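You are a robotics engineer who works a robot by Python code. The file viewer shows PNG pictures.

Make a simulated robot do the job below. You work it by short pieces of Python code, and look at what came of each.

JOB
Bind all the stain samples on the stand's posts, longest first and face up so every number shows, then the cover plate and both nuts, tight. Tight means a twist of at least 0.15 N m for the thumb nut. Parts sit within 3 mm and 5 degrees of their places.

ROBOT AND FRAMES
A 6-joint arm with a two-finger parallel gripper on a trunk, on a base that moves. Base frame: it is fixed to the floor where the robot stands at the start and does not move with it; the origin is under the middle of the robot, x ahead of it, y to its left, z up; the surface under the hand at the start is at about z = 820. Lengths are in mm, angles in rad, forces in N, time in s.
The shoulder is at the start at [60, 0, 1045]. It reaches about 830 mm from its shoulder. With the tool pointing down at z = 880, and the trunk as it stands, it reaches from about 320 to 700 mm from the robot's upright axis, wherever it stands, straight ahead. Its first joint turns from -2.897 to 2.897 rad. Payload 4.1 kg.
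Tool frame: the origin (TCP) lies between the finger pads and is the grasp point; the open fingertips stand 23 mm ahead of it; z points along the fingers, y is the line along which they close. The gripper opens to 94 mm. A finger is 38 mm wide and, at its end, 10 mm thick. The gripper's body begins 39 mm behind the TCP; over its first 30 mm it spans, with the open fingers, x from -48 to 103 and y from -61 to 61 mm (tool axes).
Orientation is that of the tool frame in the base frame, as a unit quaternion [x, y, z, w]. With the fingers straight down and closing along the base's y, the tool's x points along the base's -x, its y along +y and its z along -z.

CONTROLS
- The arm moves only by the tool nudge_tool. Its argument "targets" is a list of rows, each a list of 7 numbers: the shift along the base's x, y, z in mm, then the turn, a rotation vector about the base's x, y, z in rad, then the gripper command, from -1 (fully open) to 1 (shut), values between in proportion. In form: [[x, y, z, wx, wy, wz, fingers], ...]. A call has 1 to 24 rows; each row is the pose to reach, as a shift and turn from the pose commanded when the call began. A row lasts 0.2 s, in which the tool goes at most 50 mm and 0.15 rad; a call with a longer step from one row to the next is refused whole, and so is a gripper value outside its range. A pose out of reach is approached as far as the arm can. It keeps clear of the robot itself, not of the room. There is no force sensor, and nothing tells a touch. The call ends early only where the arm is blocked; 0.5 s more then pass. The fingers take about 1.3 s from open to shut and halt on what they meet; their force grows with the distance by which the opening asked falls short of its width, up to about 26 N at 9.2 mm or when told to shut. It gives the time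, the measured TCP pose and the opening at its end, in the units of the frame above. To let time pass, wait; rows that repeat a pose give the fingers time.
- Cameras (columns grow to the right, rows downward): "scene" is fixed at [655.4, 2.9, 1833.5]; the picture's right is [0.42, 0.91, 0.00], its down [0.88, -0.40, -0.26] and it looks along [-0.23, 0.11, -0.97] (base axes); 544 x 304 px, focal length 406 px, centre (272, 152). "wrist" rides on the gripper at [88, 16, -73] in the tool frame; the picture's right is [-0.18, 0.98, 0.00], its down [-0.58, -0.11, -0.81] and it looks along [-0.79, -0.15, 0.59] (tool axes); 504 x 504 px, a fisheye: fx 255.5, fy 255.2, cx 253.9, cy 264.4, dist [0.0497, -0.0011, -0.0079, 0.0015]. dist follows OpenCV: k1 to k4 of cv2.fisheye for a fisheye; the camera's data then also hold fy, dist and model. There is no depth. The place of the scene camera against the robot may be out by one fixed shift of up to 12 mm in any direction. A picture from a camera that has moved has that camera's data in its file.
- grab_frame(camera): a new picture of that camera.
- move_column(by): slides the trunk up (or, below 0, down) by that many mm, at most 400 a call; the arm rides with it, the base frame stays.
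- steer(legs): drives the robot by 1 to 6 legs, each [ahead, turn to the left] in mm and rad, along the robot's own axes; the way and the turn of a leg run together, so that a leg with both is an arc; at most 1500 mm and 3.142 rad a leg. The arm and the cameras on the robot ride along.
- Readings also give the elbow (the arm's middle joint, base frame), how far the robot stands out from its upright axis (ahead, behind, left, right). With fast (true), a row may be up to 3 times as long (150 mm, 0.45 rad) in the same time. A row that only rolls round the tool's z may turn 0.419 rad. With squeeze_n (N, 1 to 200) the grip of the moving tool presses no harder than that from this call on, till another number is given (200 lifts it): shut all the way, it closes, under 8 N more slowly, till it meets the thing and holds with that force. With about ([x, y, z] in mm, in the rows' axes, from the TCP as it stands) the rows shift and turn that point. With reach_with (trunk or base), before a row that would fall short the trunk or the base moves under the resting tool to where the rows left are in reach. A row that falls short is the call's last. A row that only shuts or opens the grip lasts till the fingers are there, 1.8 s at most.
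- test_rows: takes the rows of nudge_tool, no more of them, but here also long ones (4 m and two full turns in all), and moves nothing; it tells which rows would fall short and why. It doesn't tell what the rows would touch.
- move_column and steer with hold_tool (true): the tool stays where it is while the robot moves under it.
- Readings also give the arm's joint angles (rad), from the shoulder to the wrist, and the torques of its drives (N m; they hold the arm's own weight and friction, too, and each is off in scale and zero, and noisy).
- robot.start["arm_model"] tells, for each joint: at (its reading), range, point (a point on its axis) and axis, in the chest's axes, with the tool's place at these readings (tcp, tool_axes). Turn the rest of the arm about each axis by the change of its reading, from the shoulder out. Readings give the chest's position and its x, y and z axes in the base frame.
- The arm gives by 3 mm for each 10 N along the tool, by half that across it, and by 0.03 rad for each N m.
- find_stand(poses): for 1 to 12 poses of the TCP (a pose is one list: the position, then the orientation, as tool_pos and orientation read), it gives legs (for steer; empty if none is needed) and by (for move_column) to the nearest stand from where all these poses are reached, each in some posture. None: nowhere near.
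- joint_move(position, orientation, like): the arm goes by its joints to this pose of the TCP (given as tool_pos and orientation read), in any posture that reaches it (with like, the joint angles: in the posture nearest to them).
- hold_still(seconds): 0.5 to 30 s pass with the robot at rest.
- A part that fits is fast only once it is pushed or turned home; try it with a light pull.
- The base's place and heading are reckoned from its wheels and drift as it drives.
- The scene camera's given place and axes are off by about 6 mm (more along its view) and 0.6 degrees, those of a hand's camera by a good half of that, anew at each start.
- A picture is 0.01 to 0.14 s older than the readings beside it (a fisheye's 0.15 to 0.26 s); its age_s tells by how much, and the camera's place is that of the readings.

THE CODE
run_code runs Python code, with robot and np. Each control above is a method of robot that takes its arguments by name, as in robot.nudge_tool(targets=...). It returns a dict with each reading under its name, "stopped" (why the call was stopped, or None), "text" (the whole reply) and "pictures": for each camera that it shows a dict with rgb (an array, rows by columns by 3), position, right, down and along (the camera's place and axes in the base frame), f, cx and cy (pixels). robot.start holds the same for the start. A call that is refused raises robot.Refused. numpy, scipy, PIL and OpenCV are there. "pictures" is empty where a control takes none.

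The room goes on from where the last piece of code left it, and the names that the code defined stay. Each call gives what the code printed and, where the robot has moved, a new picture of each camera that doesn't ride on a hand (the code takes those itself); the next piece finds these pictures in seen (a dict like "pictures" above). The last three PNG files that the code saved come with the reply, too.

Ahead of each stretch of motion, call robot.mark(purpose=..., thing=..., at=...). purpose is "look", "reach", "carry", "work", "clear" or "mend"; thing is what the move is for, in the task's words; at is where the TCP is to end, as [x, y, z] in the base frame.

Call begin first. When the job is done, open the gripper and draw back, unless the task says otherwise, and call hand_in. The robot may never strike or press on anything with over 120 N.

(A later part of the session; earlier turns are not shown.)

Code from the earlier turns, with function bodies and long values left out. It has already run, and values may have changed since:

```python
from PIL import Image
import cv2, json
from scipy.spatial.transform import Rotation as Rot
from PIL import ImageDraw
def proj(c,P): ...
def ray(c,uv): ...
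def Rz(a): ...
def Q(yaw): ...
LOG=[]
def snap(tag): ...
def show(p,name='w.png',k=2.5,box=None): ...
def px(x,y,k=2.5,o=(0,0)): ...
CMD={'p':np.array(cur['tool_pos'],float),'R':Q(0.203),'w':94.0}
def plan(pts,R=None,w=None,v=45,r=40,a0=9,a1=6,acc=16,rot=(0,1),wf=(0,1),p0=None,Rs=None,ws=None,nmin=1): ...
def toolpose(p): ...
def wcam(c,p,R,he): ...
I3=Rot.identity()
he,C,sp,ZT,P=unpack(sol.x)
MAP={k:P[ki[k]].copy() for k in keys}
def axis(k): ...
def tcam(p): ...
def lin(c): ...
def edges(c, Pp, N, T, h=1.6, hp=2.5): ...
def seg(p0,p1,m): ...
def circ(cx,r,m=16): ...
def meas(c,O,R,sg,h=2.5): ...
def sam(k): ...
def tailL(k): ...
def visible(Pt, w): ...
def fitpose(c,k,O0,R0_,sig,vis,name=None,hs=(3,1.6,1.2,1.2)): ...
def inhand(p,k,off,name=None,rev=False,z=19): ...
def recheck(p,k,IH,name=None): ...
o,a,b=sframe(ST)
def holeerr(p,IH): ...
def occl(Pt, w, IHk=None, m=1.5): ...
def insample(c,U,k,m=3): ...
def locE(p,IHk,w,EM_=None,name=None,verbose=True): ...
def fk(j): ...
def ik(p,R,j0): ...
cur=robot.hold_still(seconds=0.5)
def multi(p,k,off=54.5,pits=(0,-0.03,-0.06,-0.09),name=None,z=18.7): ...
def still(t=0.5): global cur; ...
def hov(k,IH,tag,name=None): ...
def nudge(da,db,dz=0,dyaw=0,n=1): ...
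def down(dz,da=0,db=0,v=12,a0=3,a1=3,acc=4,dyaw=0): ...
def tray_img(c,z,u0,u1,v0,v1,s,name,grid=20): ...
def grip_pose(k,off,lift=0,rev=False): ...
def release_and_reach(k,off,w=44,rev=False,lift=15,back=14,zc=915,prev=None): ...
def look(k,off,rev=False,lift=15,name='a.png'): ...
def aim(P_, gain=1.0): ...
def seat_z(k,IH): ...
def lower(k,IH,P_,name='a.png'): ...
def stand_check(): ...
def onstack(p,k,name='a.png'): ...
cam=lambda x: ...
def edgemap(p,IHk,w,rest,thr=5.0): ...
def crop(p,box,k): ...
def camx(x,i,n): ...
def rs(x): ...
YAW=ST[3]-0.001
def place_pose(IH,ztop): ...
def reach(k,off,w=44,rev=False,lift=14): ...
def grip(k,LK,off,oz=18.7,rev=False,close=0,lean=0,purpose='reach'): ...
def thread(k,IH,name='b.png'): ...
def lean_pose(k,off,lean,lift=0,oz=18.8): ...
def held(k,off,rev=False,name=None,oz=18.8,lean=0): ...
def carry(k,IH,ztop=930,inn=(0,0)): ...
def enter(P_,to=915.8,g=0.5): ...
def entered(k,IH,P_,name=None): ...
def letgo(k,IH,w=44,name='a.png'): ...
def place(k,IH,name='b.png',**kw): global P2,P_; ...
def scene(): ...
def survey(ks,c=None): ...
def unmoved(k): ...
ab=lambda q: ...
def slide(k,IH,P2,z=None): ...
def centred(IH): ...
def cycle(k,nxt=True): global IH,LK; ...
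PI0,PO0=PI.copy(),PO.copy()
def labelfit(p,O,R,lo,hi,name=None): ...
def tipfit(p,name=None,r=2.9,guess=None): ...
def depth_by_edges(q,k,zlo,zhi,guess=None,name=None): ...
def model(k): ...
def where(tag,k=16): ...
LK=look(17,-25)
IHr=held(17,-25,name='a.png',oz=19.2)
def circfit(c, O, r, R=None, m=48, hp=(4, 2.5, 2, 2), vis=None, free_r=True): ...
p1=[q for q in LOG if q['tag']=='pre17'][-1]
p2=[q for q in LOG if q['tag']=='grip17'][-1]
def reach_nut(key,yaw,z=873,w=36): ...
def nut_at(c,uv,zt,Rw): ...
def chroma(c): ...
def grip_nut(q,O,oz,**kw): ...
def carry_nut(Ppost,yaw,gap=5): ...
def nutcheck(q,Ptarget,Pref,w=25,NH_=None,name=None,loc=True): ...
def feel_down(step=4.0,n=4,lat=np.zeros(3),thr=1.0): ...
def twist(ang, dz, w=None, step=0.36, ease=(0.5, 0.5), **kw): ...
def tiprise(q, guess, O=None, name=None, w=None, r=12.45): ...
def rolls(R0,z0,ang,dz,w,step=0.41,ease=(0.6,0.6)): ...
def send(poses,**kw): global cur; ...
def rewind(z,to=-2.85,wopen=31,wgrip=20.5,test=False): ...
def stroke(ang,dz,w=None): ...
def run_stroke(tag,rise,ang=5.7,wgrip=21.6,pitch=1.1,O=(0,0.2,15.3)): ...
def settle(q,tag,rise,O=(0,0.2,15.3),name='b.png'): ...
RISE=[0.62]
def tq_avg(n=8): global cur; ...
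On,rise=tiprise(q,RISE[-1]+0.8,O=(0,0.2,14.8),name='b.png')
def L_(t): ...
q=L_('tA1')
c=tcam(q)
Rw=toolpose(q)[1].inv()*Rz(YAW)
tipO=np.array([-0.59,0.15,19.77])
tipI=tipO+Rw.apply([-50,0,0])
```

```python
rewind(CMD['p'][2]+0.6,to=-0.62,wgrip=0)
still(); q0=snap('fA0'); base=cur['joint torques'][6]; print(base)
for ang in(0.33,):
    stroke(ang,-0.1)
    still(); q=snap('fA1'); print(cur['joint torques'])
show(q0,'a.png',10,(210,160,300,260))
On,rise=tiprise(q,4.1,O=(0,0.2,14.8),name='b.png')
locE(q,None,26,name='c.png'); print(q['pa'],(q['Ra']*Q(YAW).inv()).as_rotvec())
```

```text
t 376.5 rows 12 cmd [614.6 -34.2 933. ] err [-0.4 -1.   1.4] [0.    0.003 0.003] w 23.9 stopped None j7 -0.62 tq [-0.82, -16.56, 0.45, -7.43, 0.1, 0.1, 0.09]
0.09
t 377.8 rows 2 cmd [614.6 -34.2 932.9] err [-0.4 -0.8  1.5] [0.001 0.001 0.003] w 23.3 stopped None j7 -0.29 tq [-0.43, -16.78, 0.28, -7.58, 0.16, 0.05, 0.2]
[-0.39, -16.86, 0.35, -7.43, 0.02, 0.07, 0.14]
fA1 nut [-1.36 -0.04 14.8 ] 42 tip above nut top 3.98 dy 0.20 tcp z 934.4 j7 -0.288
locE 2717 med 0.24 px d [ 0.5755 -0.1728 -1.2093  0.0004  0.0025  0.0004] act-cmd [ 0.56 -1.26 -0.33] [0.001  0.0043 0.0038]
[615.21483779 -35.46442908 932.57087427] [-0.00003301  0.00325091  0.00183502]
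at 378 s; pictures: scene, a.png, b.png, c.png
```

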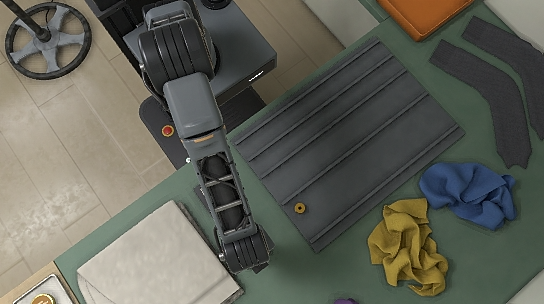

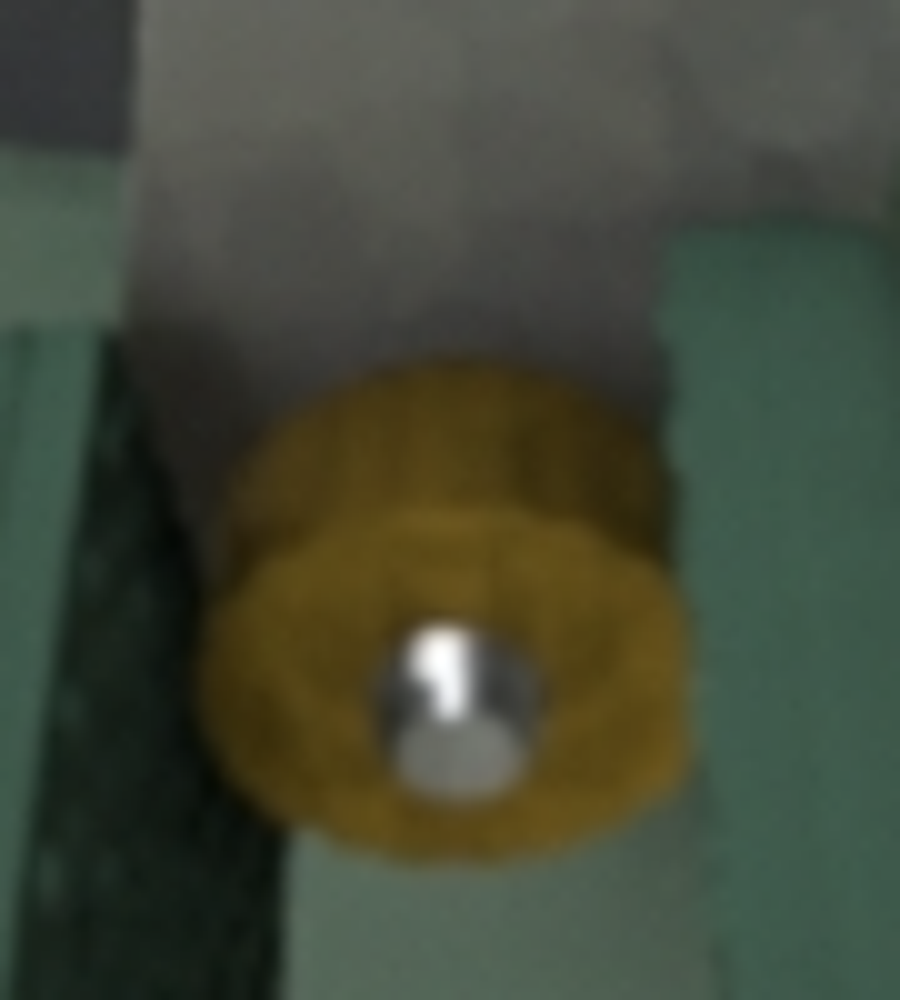

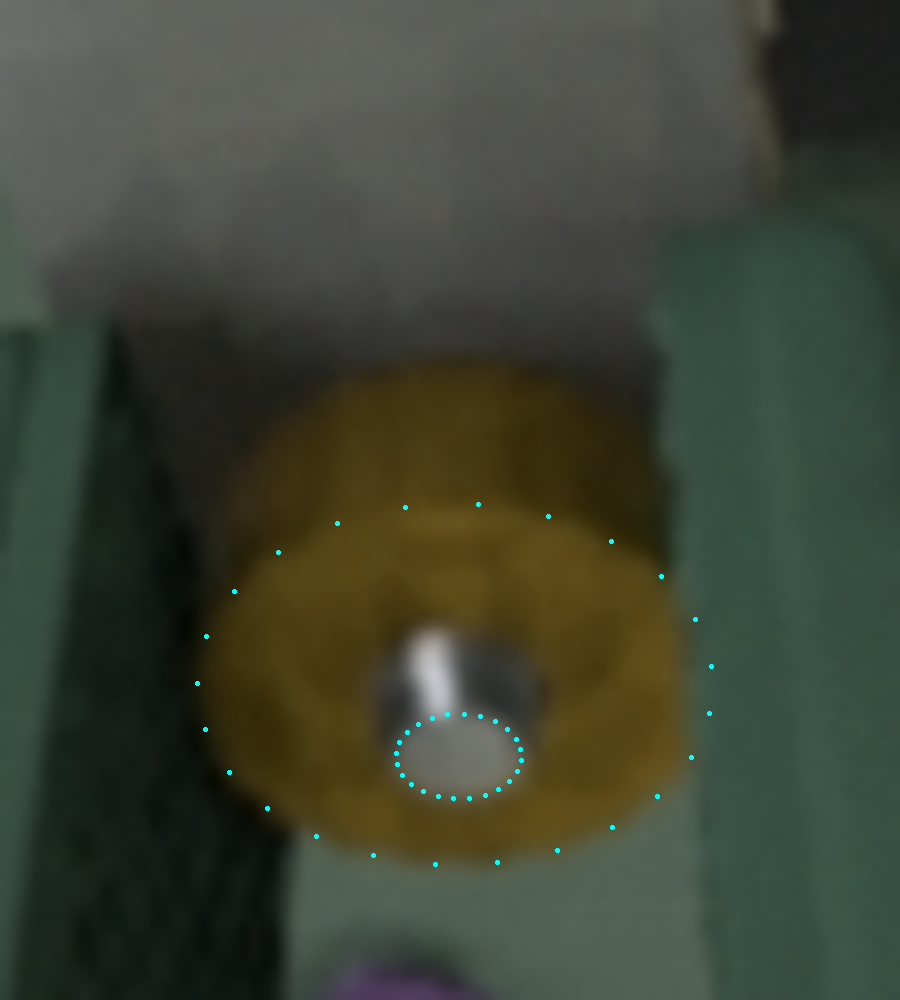

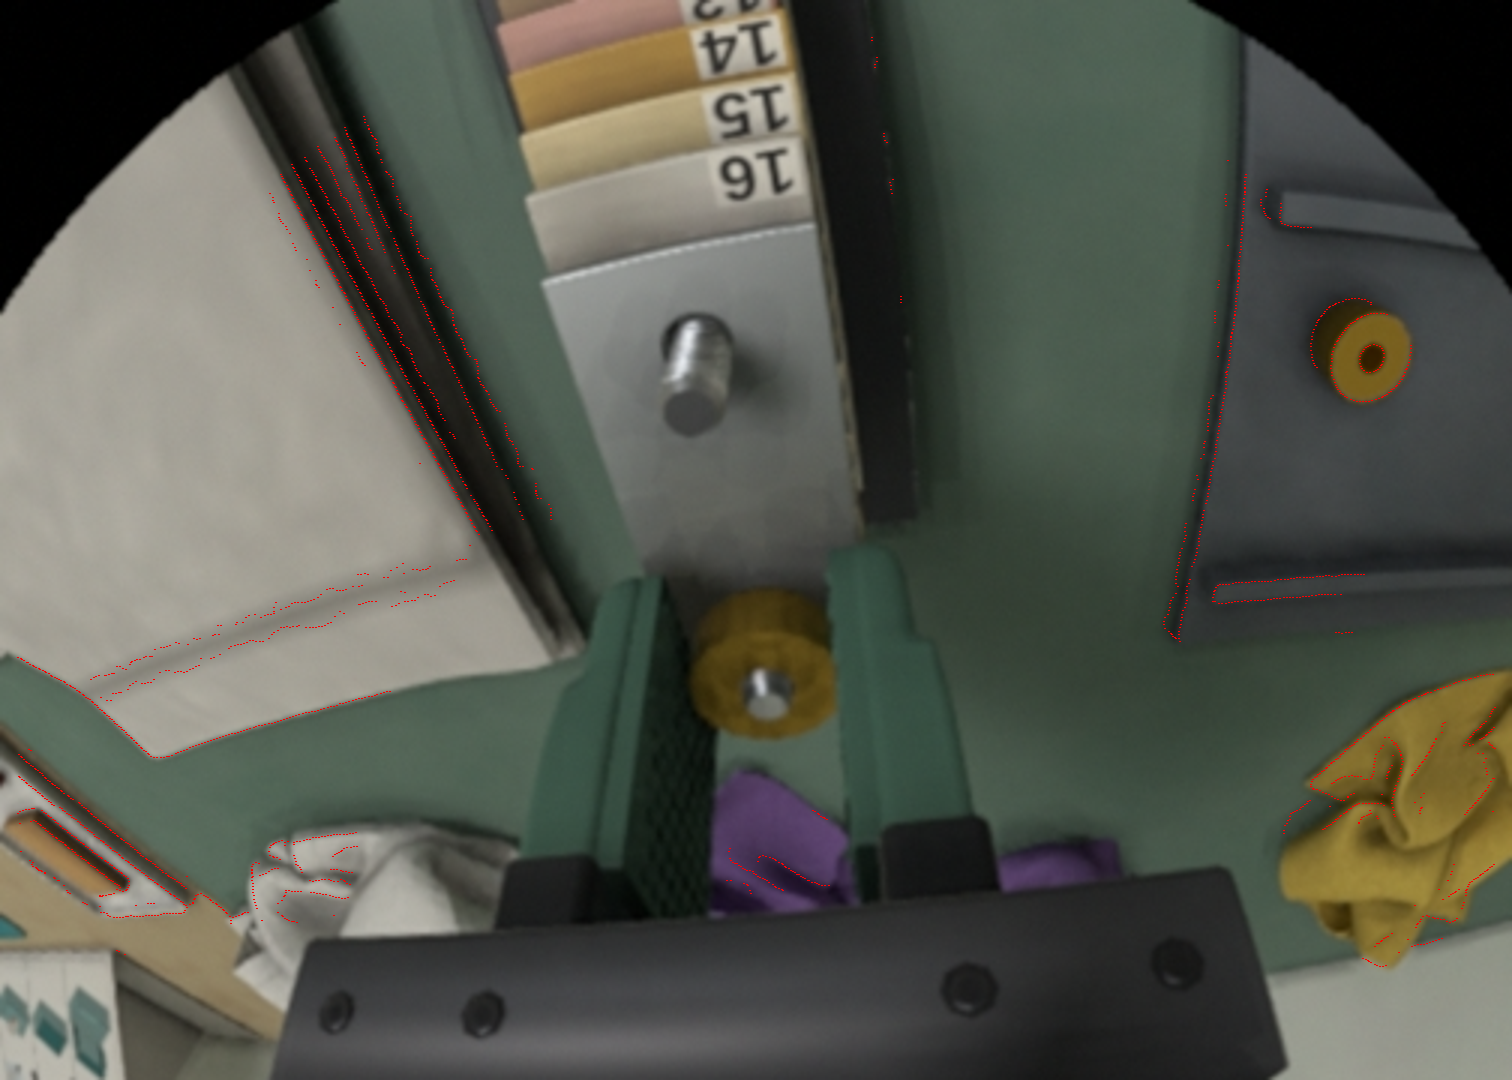

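```python
def tighten(steps,lim=0.4,tag='f'):
    for i,ang in enumerate(steps):
        stroke(ang,-1.25*ang/6.283); t1=cur['joint torques'][6]
        if t1>lim: break
    still(); q=snap(tag); print(cur['joint torques']); return q
q=tighten((0.78,0.78,0.78,0.78),tag='fA2')
On,rise=tiprise(q,4.5,O=(-0.5,0.2,14.3),name='b.png'); show(q,'a.png',3,(0,0,504,340))
```

```text
t 379.2 rows 3 cmd [614.6 -34.2 932.7] err [0.6 0.6 1.1] [0.003 0.002 0.008] w 23.6 stopped None j7 0.49 tq [-0.29, -16.52, 0.71, -7.69, 0.13, 0.01, 0.31]
t 380.2 rows 3 cmd [614.6 -34.2 932.6] err [ 1.4 -2.2  0.4] [-0.006 -0.001  0.005] w 24.1 stopped None j7 1.28 tq [0.55, -16.54, 0.6, -6.36, -0.08, 0.49, 0.18]
t 381.2 rows 3 cmd [614.6 -34.2 932.4] err [ 1.  -2.1  1.1] [-0.002  0.002  0.004] w 23.5 stopped None j7 2.05 tq [-0.58, -17.86, 0.43, -6.63, 0.29, 0.52, 0.32]
t 382.2 rows 3 cmd [614.6 -34.2 932.3] err [ 0.1 -1.7  0.8] [-0.001  0.003  0.004] w 23.8 stopped None j7 2.83 tq [-0.67, -17.2, 0.41, -7.0, 0.13, -0.05, 0.2]
[-0.78, -16.98, 0.54, -7.37, 0.1, -0.01, 0.09]
fA2 nut [ 0.37 -0.11 14.3 ] 35 tip above nut top 8.12 dy -1.07 tcp z 933.1 j7 2.834
at 383 s; pictures: scene, b.png, a.png
```

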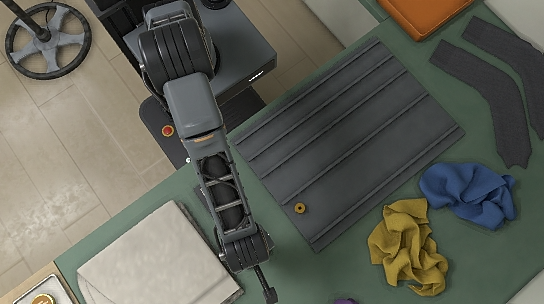

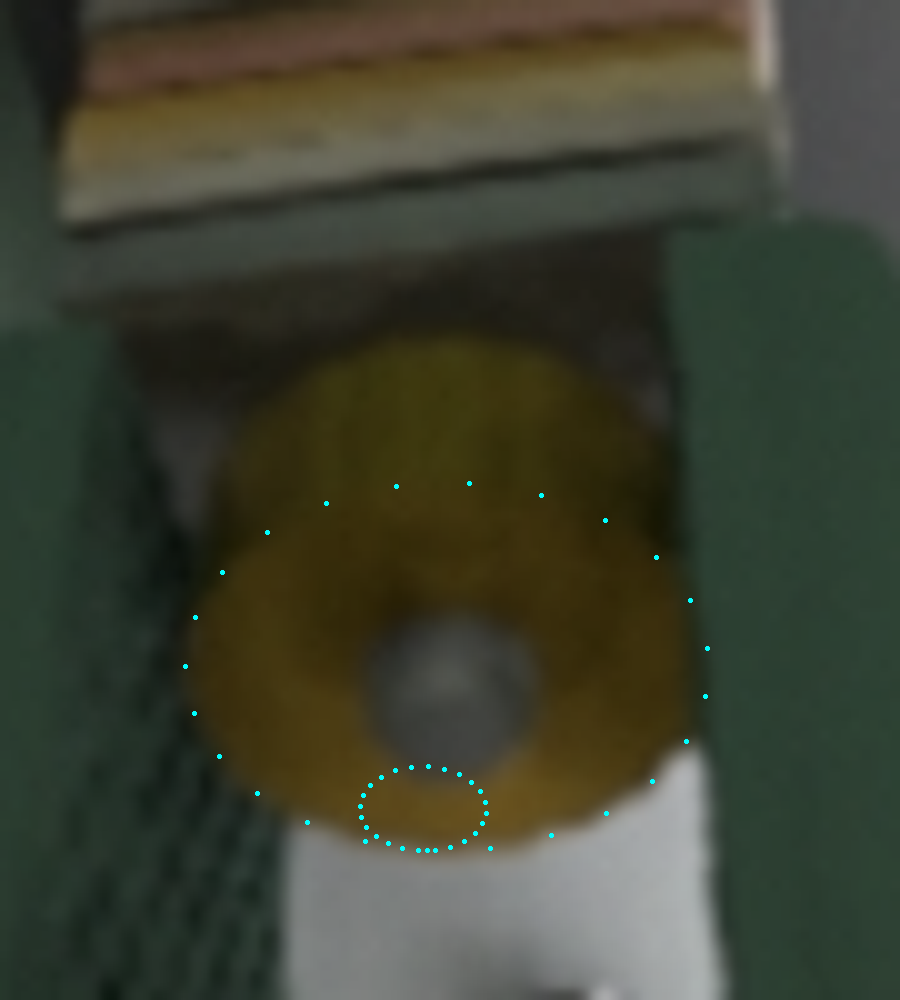

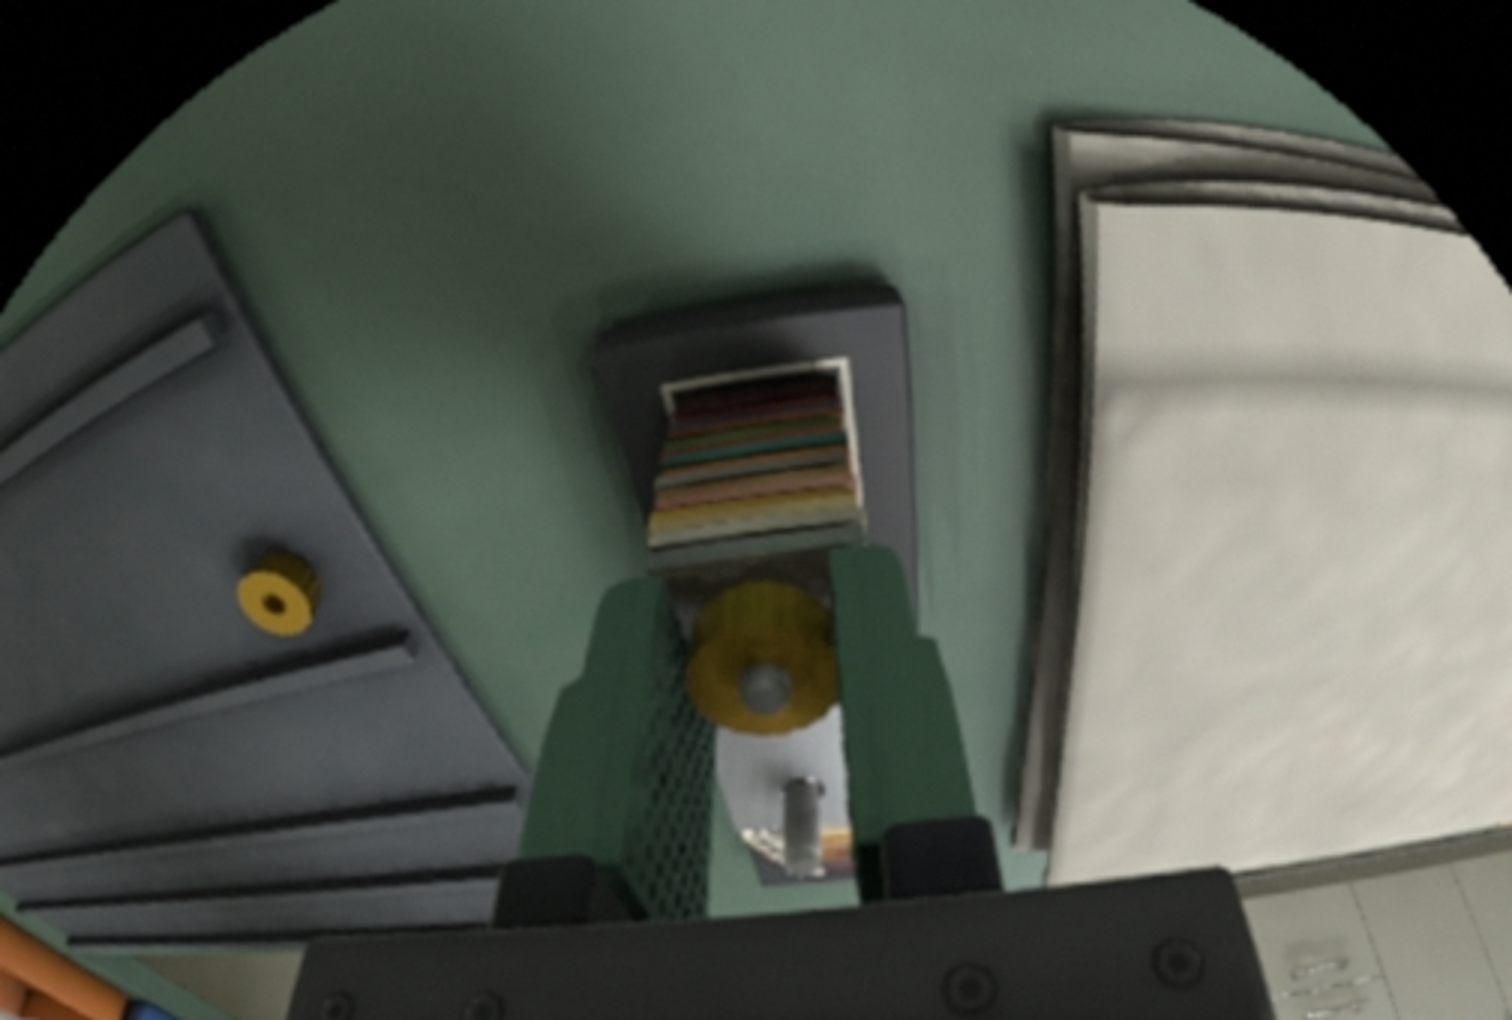

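```python
cands=[]
for q in LOG:
    if q['tag'][:2] in('tA','fA','rA'): continue
    try: pa,Ra=toolpose(q)
    except Exception: continue
    c=wcam(q,pa,Ra,he)
    for key in('nA','nB'):
        if key=='nA' and q['tag'] in('preA','gripA','hA','inA','inA2'): continue
        P=MAP[(key,0)]-[0,0,6]; d=P-c['position']; D=np.linalg.norm(d); el=np.degrees(np.arcsin(-d[2]/D)); uv=proj(c,P)
        if np.hypot(*(uv-(253.9,264.4)))<255 and 10<uv[0]<494 and 10<uv[1]<494 and not occl(Ra.inv().apply((P-pa)[None]),q['gw'],None,8)[0] and el<38:
            cands.append((round(D),round(el,1),key,q['tag'],uv.round(0),q,c))
cands.sort(key=lambda x:x[0])
print([(x[0],x[1],x[2],x[3]) for x in cands])
W_=Image.new('RGB',(1600,1200))
for i,x in enumerate(cands[:12]):
    u,v=x[4].astype(int); I=Image.fromarray(np.clip((x[5]['rgb']/255.)**0.7*330,0,255).astype(np.uint8)).crop((u-25,v-25,u+25,v+25)).resize((400,400),Image.BICUBIC)
    ImageDraw.Draw(I).text((4,4),str(x[:4]),fill='red'); W_.paste(I,(400*(i%4),400*(i//4)))
W_.save('a.png')
```

```text
[(160, np.float64(37.6), 'nB', 'grip6'), (195, np.float64(29.8), 'nA', 'grip9'), (197, np.float64(33.7), 'nB', 'pre7'), (204, np.float64(32.4), 'nA', 'pre9'), (206, np.float64(36.9), 'nB', 'rel2'), (206, np.float64(37.1), 'nB', 'low4'), (206, np.float64(37.1), 'nB', 'low4b'), (206, np.float64(37.1), 'nB', 'rel4'), (207, np.float64(36.9), 'nB', 'low2'), (207, np.float64(37.2), 'nB', 'low3'), (207, np.float64(37.0), 'nB', 'rel3'), (208, np.float64(37.1), 'nB', 'low6'), (208, np.float64(37.1), 'nB', 'rel6'), (209, np.float64(37.0), 'nB', 'low7'), (209, np.float64(37.0), 'nB', 'rel7'), (210, np.float64(31.8), 'nB', 'low5'), (210, np.float64(31.7), 'nB', 'rel5'), (226, np.float64(34.7), 'nB', 'low8'), (226, np.float64(34.7), 'nB', 'low8b'), (226,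 np.float64(34.7), 'nB', 'rel8'), (227, np.float64(25.2), 'nB', 'grip1'), (244, np.float64(26.5), 'nB', 'down2'), (250, np.float64(29.9), 'nB', 'unwedge'), (250, np.float64(29.9), 'nB', 'open2'), (254, np.float64(34.6), 'nB', 'pre1'), (267, np.float64(35.0), 'nB', 'in1d'), (282, np.float64(20.0), 'nA', 'grip12'), (288, np.float64(22.2), 'nA', 'pre12'), (369, np.float64(17.5), 'nB', 'preA'), (399, np.float64(13.9), 'nB', 'grip14'), (415, np.float64(13.6), 'nB', 'grip9'), (420, np.float64(15.1), 'nB', 'pre9'), (492, np.float64(11.4), 'nB', 'grip16'), (493, np.float64(12.7), 'nB', 'pre16'), (515, np.float64(10.8), 'nB', 'grip11'), (519, np.float64(12.4), 'nB', 'pre11')]
at 383 s; pictures: a.png
```

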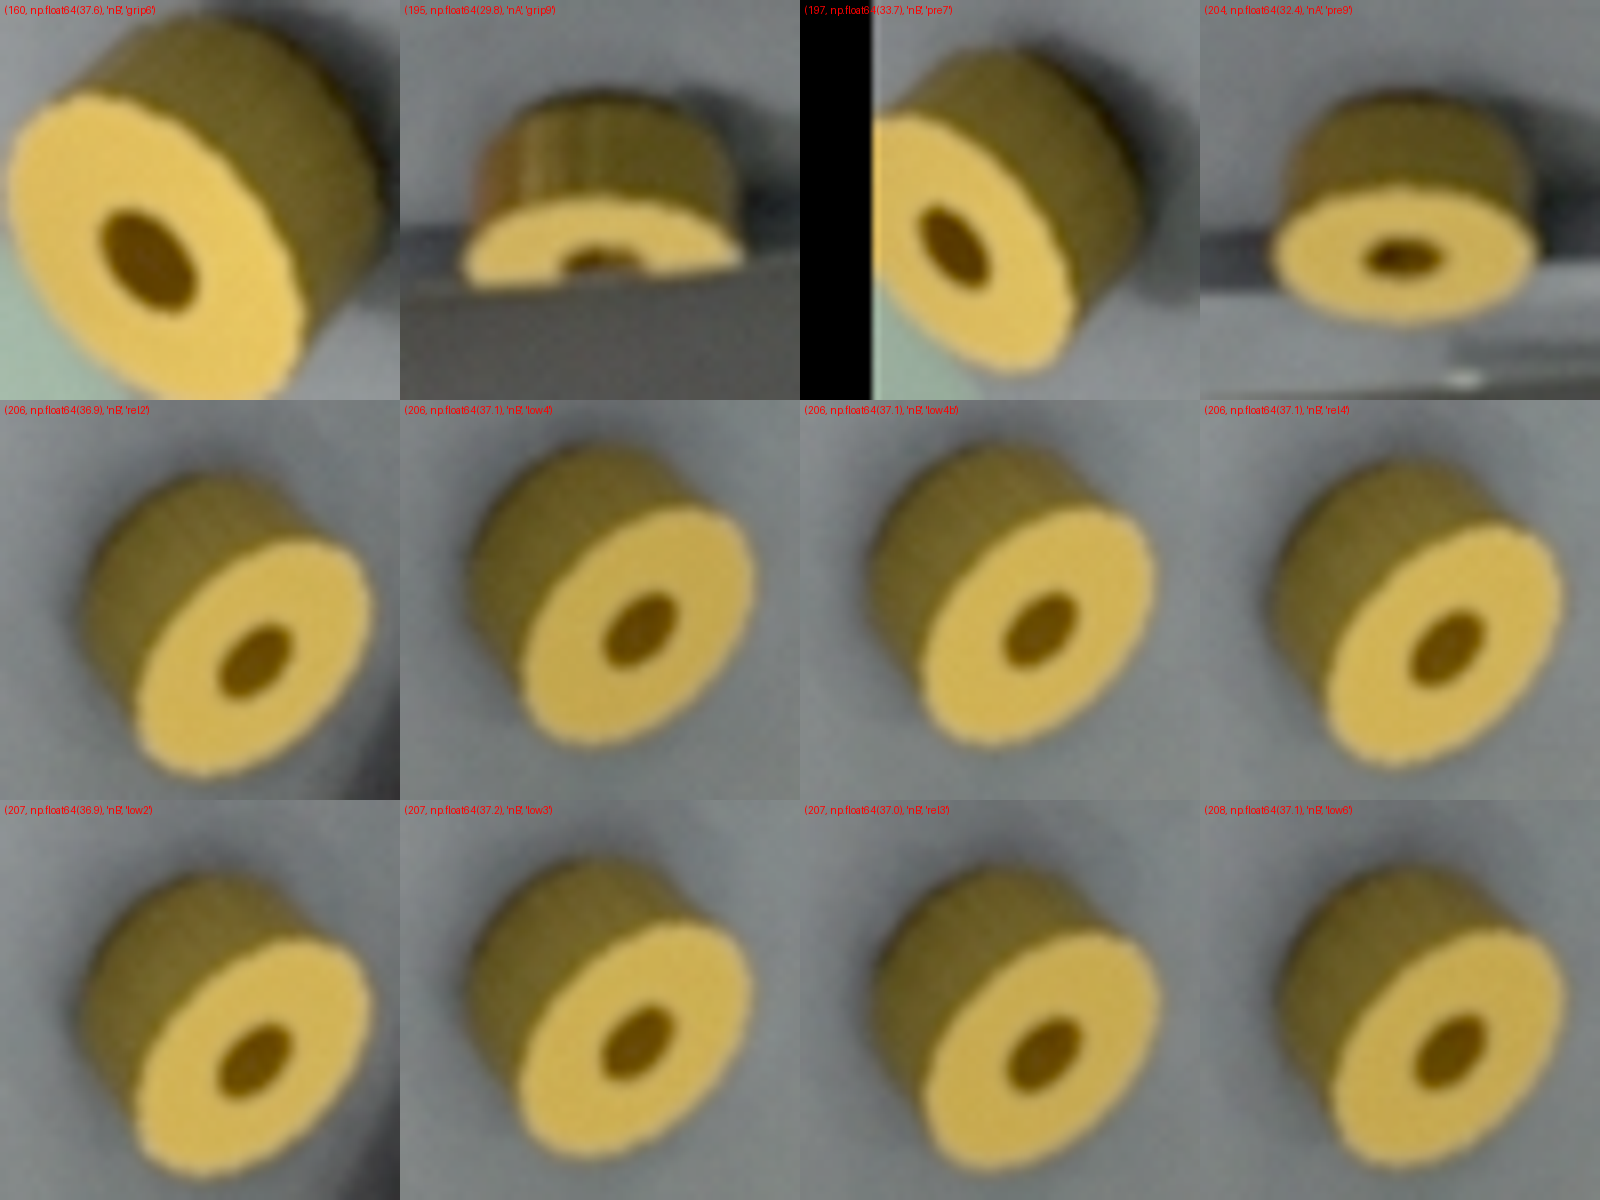

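```python
sel=[x for x in cands if x[1]<27][:8]
W_=Image.new('RGB',(1600,800))
for i,x in enumerate(sel):
    u,v=x[4].astype(int); I=Image.fromarray(np.clip((x[5]['rgb']/255.)**0.7*330,0,255).astype(np.uint8)).crop((u-20,v-20,u+20,v+20)).resize((400,400),Image.BICUBIC)
    ImageDraw.Draw(I).text((4,4),str(x[:4]),fill='red'); W_.paste(I,(400*(i%4),400*(i//4)))
W_.save('a.png')
W_=Image.new('RGB',(1600,800))
for i,x in enumerate([x for x in cands if x[3] in('pre9','low4','rel5','grip1','grip12','pre12','down2','preA') and x[0]<380][:8]):
    q,c=x[5],x[6]; n=circfit(c,MAP[(x[2],0)]*[1,1,0]+[0,0,840],12.45,I3,m=48,hp=(5,3,2,2)); u,v=x[4].astype(int)
    I=Image.fromarray(np.clip((q['rgb']/255.)**0.7*330,0,255).astype(np.uint8)).crop((u-25,v-25,u+25,v+25)).resize((400,400),Image.BICUBIC); dd=ImageDraw.Draw(I); Pp,N,T=circ(0,1,40)
    dirn=(c['position']-n[0])[:2]; k_=N[:,:2]@dirn>0
    for H,col in((0,'cyan'),(10,'red'),(14,'lime')):
        for uu in (proj(c,n[0]-[0,0,H]+n[1]*(N if H==0 else N[k_]))+.5-(u-25,v-25))*8: dd.ellipse([uu[0]-1.5,uu[1]-1.5,uu[0]+1.5,uu[1]+1.5],fill=col)
    dd.text((4,4),str(x[:4])+' r %.2f'%n[1],fill='red'); W_.paste(I,(400*(i%4),400*(i//4)))
W_.save('b.png')
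```

```text
at 383 s; pictures: a.png, b.png
```

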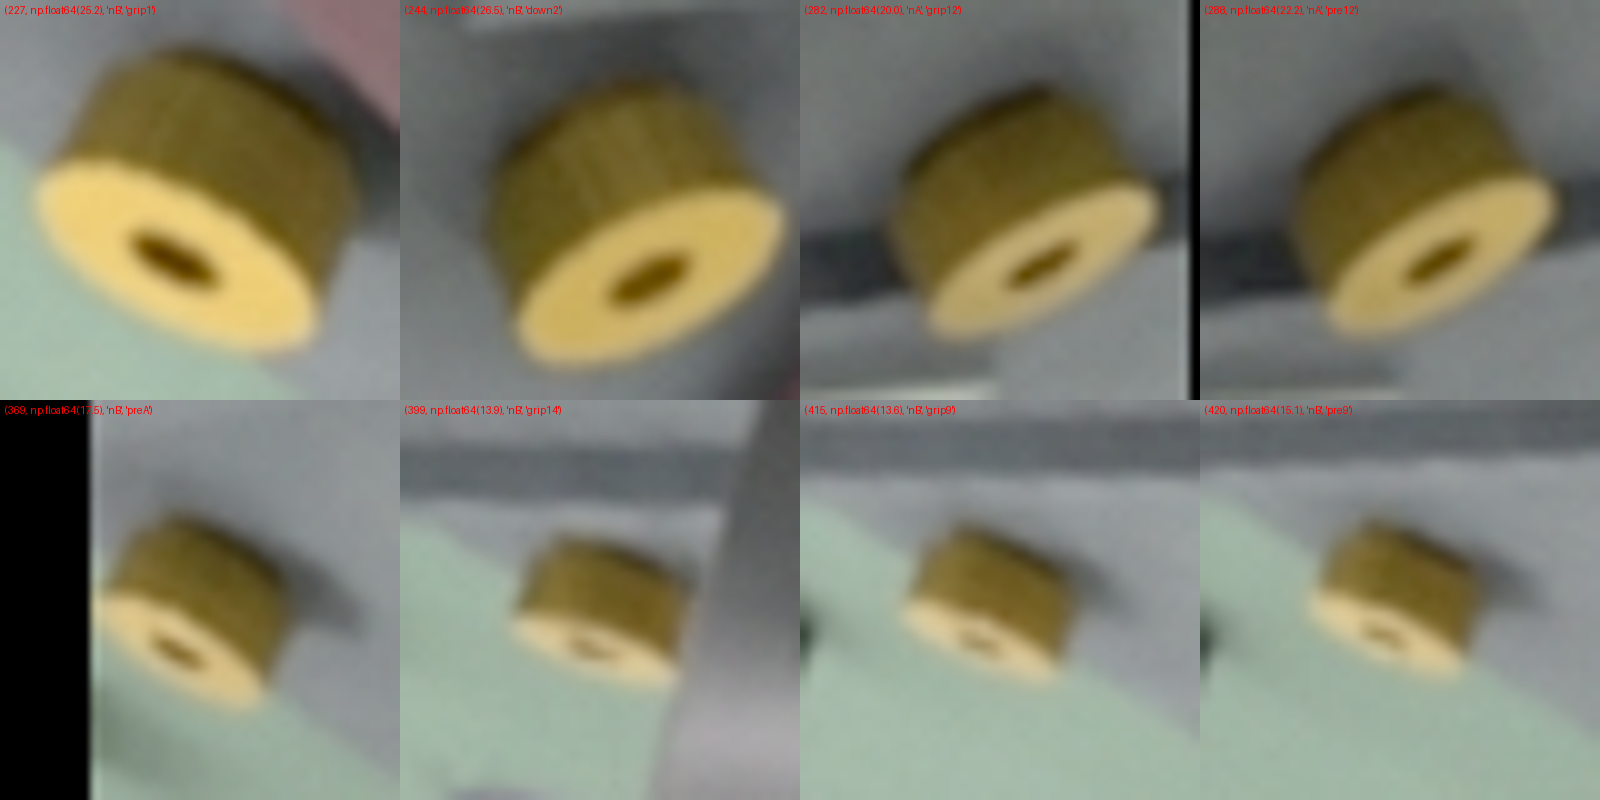

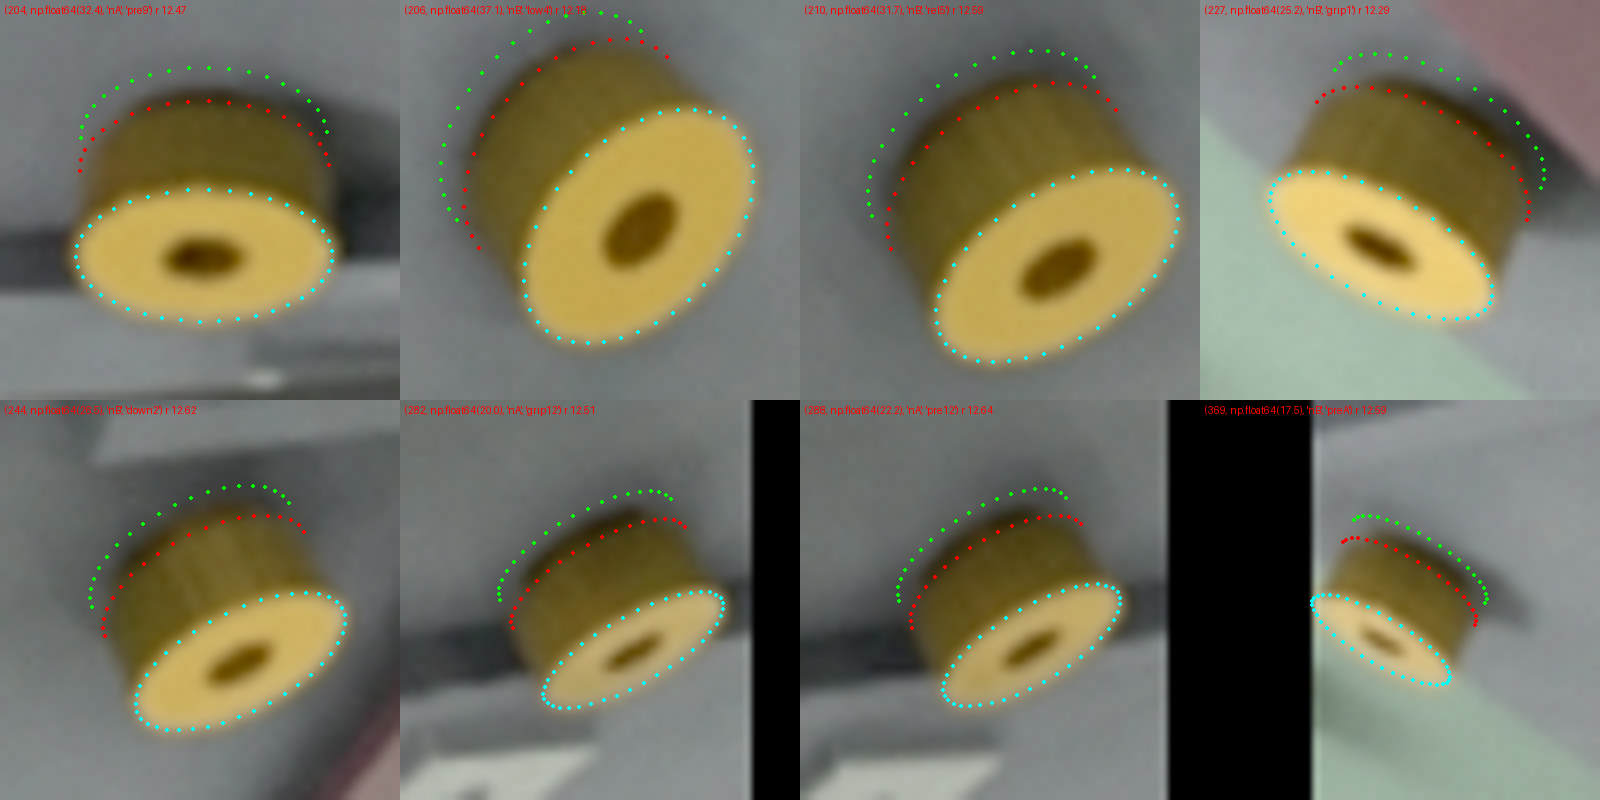

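```python
def standcam(q,On):
    # camera in a stand frame: origin outer post tip, x=a, y=b, z up; On = tip in tool frame
    Rt=toolpose(q)[1]; Rs=Rz(-YAW)*Rt; return wcam(q,-Rs.apply(On),Rs,he)
def rect(c,P0,ex,ey,nx,ny,s,gain=1.6):
    X,Y=np.meshgrid(np.arange(0,nx,1/s),np.arange(0,ny,1/s)); G=np.array(P0,float)+X[...,None]*np.array(ex)+Y[...,None]*np.array(ey)
    uv=proj(c,G).astype(np.float32); im=cv2.remap(np.ascontiguousarray(c['rgb']),uv[...,0],uv[...,1],cv2.INTER_CUBIC)
    return Image.fromarray(np.clip((im/255.)**0.7*255*gain,0,255).astype(np.uint8))
q=L_('tA1'); c=standcam(q,np.array([-0.59,0.15,19.77]))
I=rect(c,(-200,18,-12),(1,0,0),(0,0,-1),225,88,8,1.3); d=ImageDraw.Draw(I)
for z in range(-16,-100,-4): d.line([(1740,(-12-z)*8),(1800,(-12-z)*8)],fill='cyan'); d.text((1760,(-12-z)*8-10),str(z),fill='red')
I.save('a.png')
q=L_('tA2'); c=standcam(q,np.array([-0.73,0.1,19.5]))
I=rect(c,(14,-30,-12),(0,1,0),(0,0,-1),60,88,12,1.4); d=ImageDraw.Draw(I)
for z in range(-16,-100,-4): d.line([(660,(-12-z)*12),(720,(-12-z)*12)],fill='cyan'); d.text((680,(-12-z)*12-10),str(z),fill='red')
I.save('b.png'); print([round(tailL(k),1) for k in range(1,18)])
```

```text
[146, 138, 130, 122, 114, 106, 98, 90, 82, 74, 66, 58, 50, 42, 34, 26, 14]
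at 383 s; pictures: a.png, b.png
```

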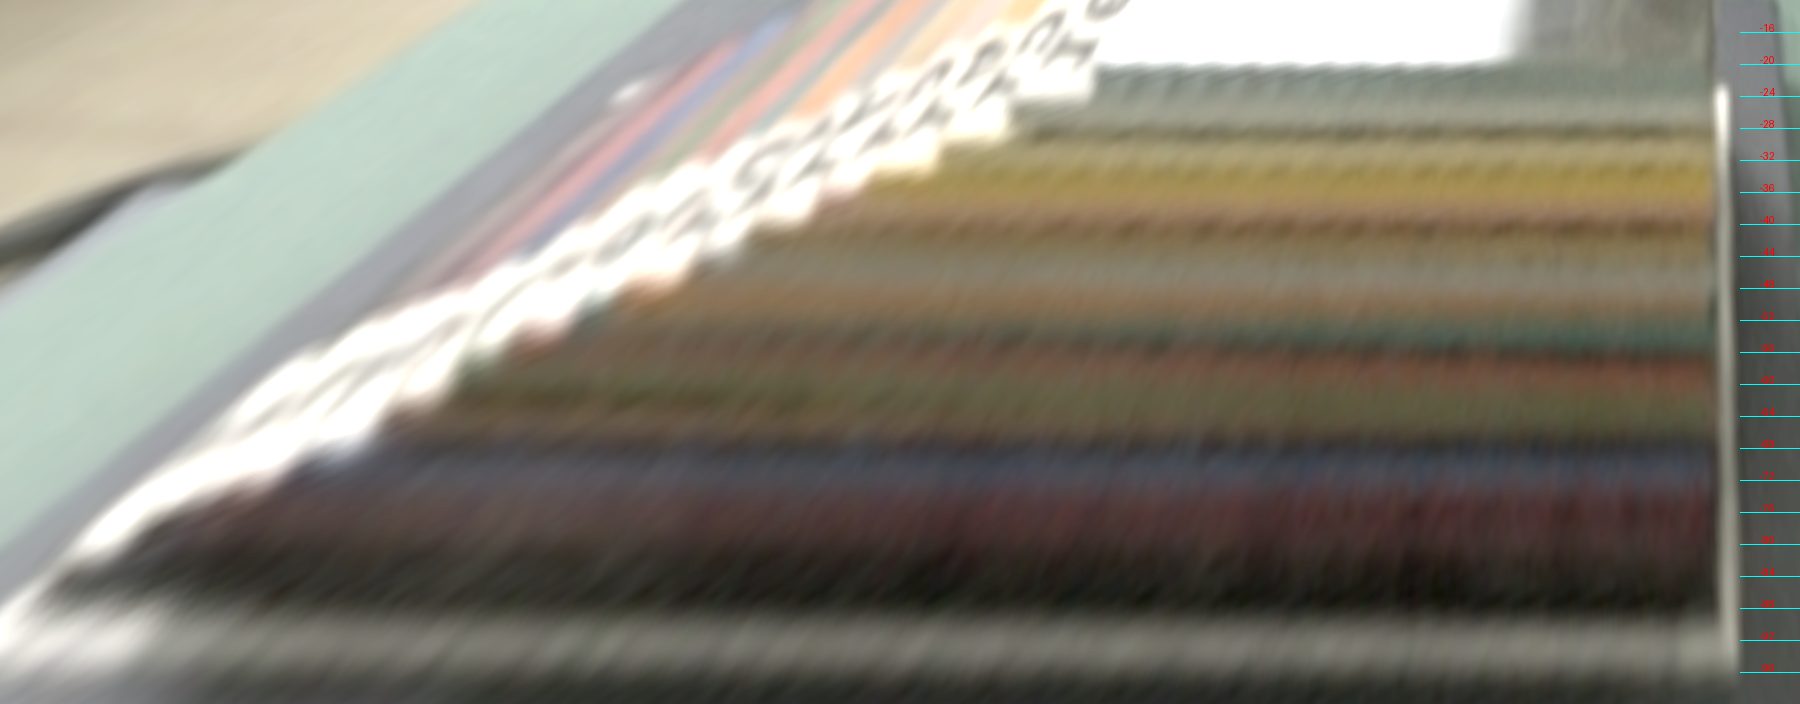

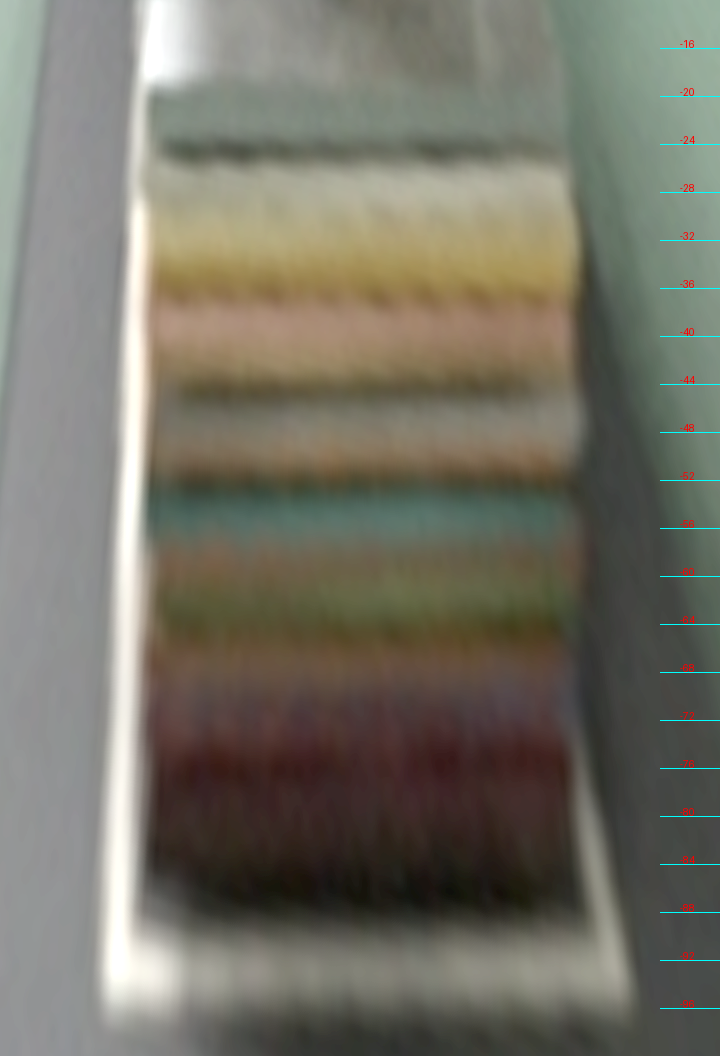

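```python
q=L_('preA'); I=Image.fromarray(q['rgb']).resize((1008,1008)); d=ImageDraw.Draw(I); c=tcam(q)
for yaw in np.arange(-0.8,0.31,0.1):
    Rt=Q(yaw); pt=np.r_[MAP[('nB',0)][:2],858.]
    for P,col in((np.r_[PO0[:2],903],'red'),(np.r_[PI0[:2],903],'cyan')):
        Pt=Rt.inv().apply(P-pt); u=(proj(c,Pt)+.5)*2; d.ellipse([u[0]-3,u[1]-3,u[0]+3,u[1]+3],fill=col); d.text((u[0]+4,u[1]-12 if col=='red' else u[1]+4),'%.1f'%yaw,fill=col)
I.save('a.png'); print(survey(['nB']))
```

```text
{'nB': [([-0.0, -0.1], 0.98)]}
at 383 s; pictures: a.png
```

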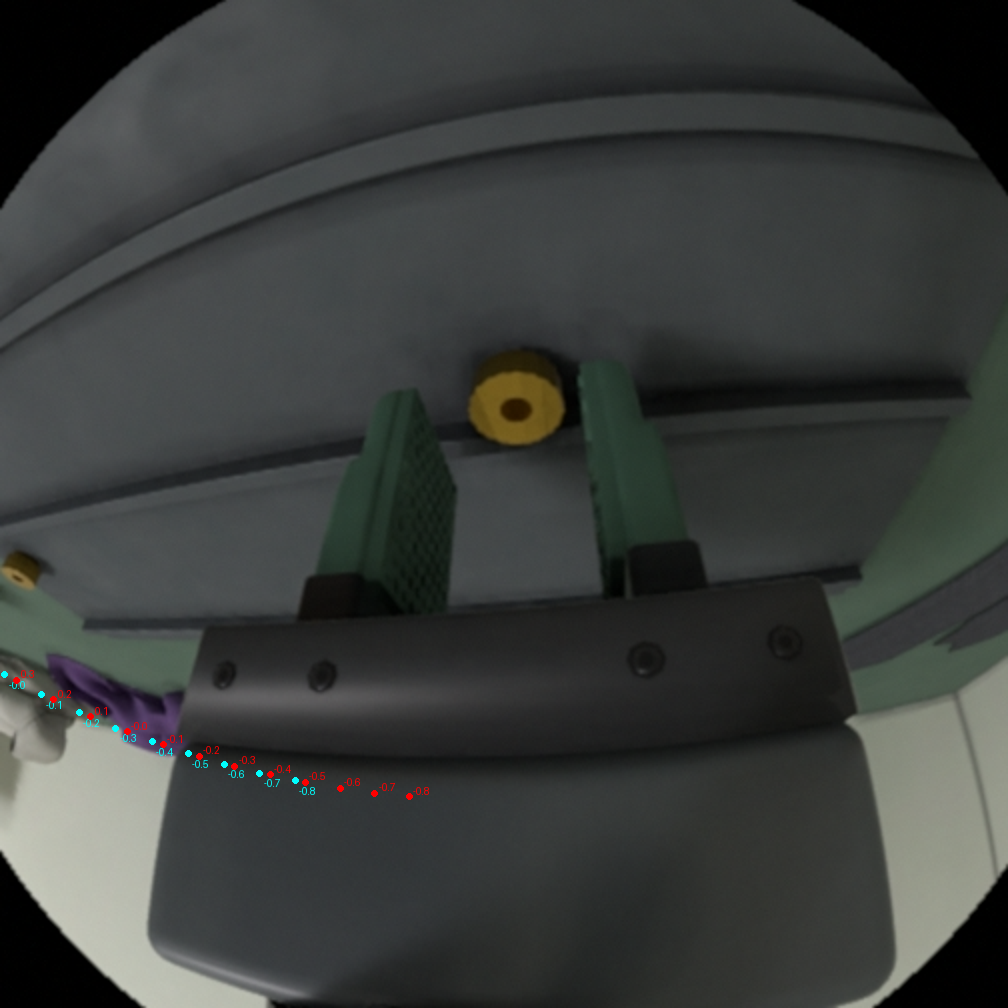

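```python
def plan_roll(pts,Rend,ang,w,rot=(0.05,0.9),maxstep=0.40,**kw):
    # path with a roll of ang about the tool's z, ending at Rend
    for nmin in range(1,24):
        ps=plan(pts,CMD['R'],w,nmin=nmin,**kw); n=len(ps)
        u=np.clip((np.arange(1,n+1)/n-rot[0])/(rot[1]-rot[0]),0,1); f=0.5*u+0.5*(3*u**2-2*u**3)
        if np.abs(np.diff(np.r_[0,f])).max()*abs(ang)<=maxstep: break
    res=((CMD['R']*Rz(ang)).inv()*Rend).as_rotvec(); assert np.linalg.norm(res)<0.03,res
    return [(p,CMD['R']*Rz(ang*x)*Rot.from_rotvec(res*x),w_) for (p,R,w_),x in zip(ps,f)]
def send_any(ps):
    try: send(ps)
    except robot.Refused as ex:
        print('refused:',ex); send(ps,fast=True)
def yaw_of(R): x=R.apply([-1,0,0]); return np.arctan2(x[1],x[0])
robot.mark(purpose='clear',thing='thumb nut',at=CMD['p'].tolist())
send([(CMD['p'].copy(),CMD['R'],34)])
p=CMD['p'].copy(); pg=np.r_[MAP[('nB',0)][:2],872]-[0.8,-0.5,0]; Rg=Q(0.0)
ang=-((0.0-yaw_of(CMD['R']))%(2*np.pi)); print(ang)
ps=plan_roll([np.r_[p[:2],978],pg+[0,0,75],pg],Rg,ang,34,rot=(0.08,0.88),r=[24,45],a0=8,a1=4,acc=11,v=36)
print([np.round(x[0]).tolist() for x in ps]); print(send(ps,test=True))
robot.mark(purpose='reach',thing='thumb nut',at=pg.tolist())
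send_any(ps); still(); PB=snap('preB'); show(PB,'a.png',2.2); show(PB,'b.png',10,(0,310,100,400))
```

```text
t 383.5 rows 1 cmd [614.6 -34.2 932.3] err [ 0.1 -1.7  0.7] [-0.001  0.003  0.004] w 33.8 stopped None j7 2.83 tq [-0.78, -16.94, 0.49, -7.26, 0.08, -0.03, 0.08]
-2.938804272644313
[[615.0, -34.0, 939.0], [615.0, -34.0, 954.0], [612.0, -24.0, 973.0], [604.0, 3.0, 970.0], [595.0, 30.0, 965.0], [587.0, 56.0, 959.0], [579.0, 83.0, 952.0], [573.0, 104.0, 935.0], [570.0, 112.0, 908.0], [570.0, 113.0, 887.0], [570.0, 113.0, 875.0], [570.0, 113.0, 872.0]]
every row is in reach
refused: row 2 steps farther than a row can; nothing moved
t 386.4 rows 12 cmd [570.4 112.5 872. ] err [-0.2 -0.2  0.8] [-0.002 -0.     0.002] w 33.8 stopped None j7 0.21 tq [-0.83, -16.56, 0.41, -6.68, 0.08, 0.18, 0.03]
at 387 s; pictures: scene, a.png, b.png
```

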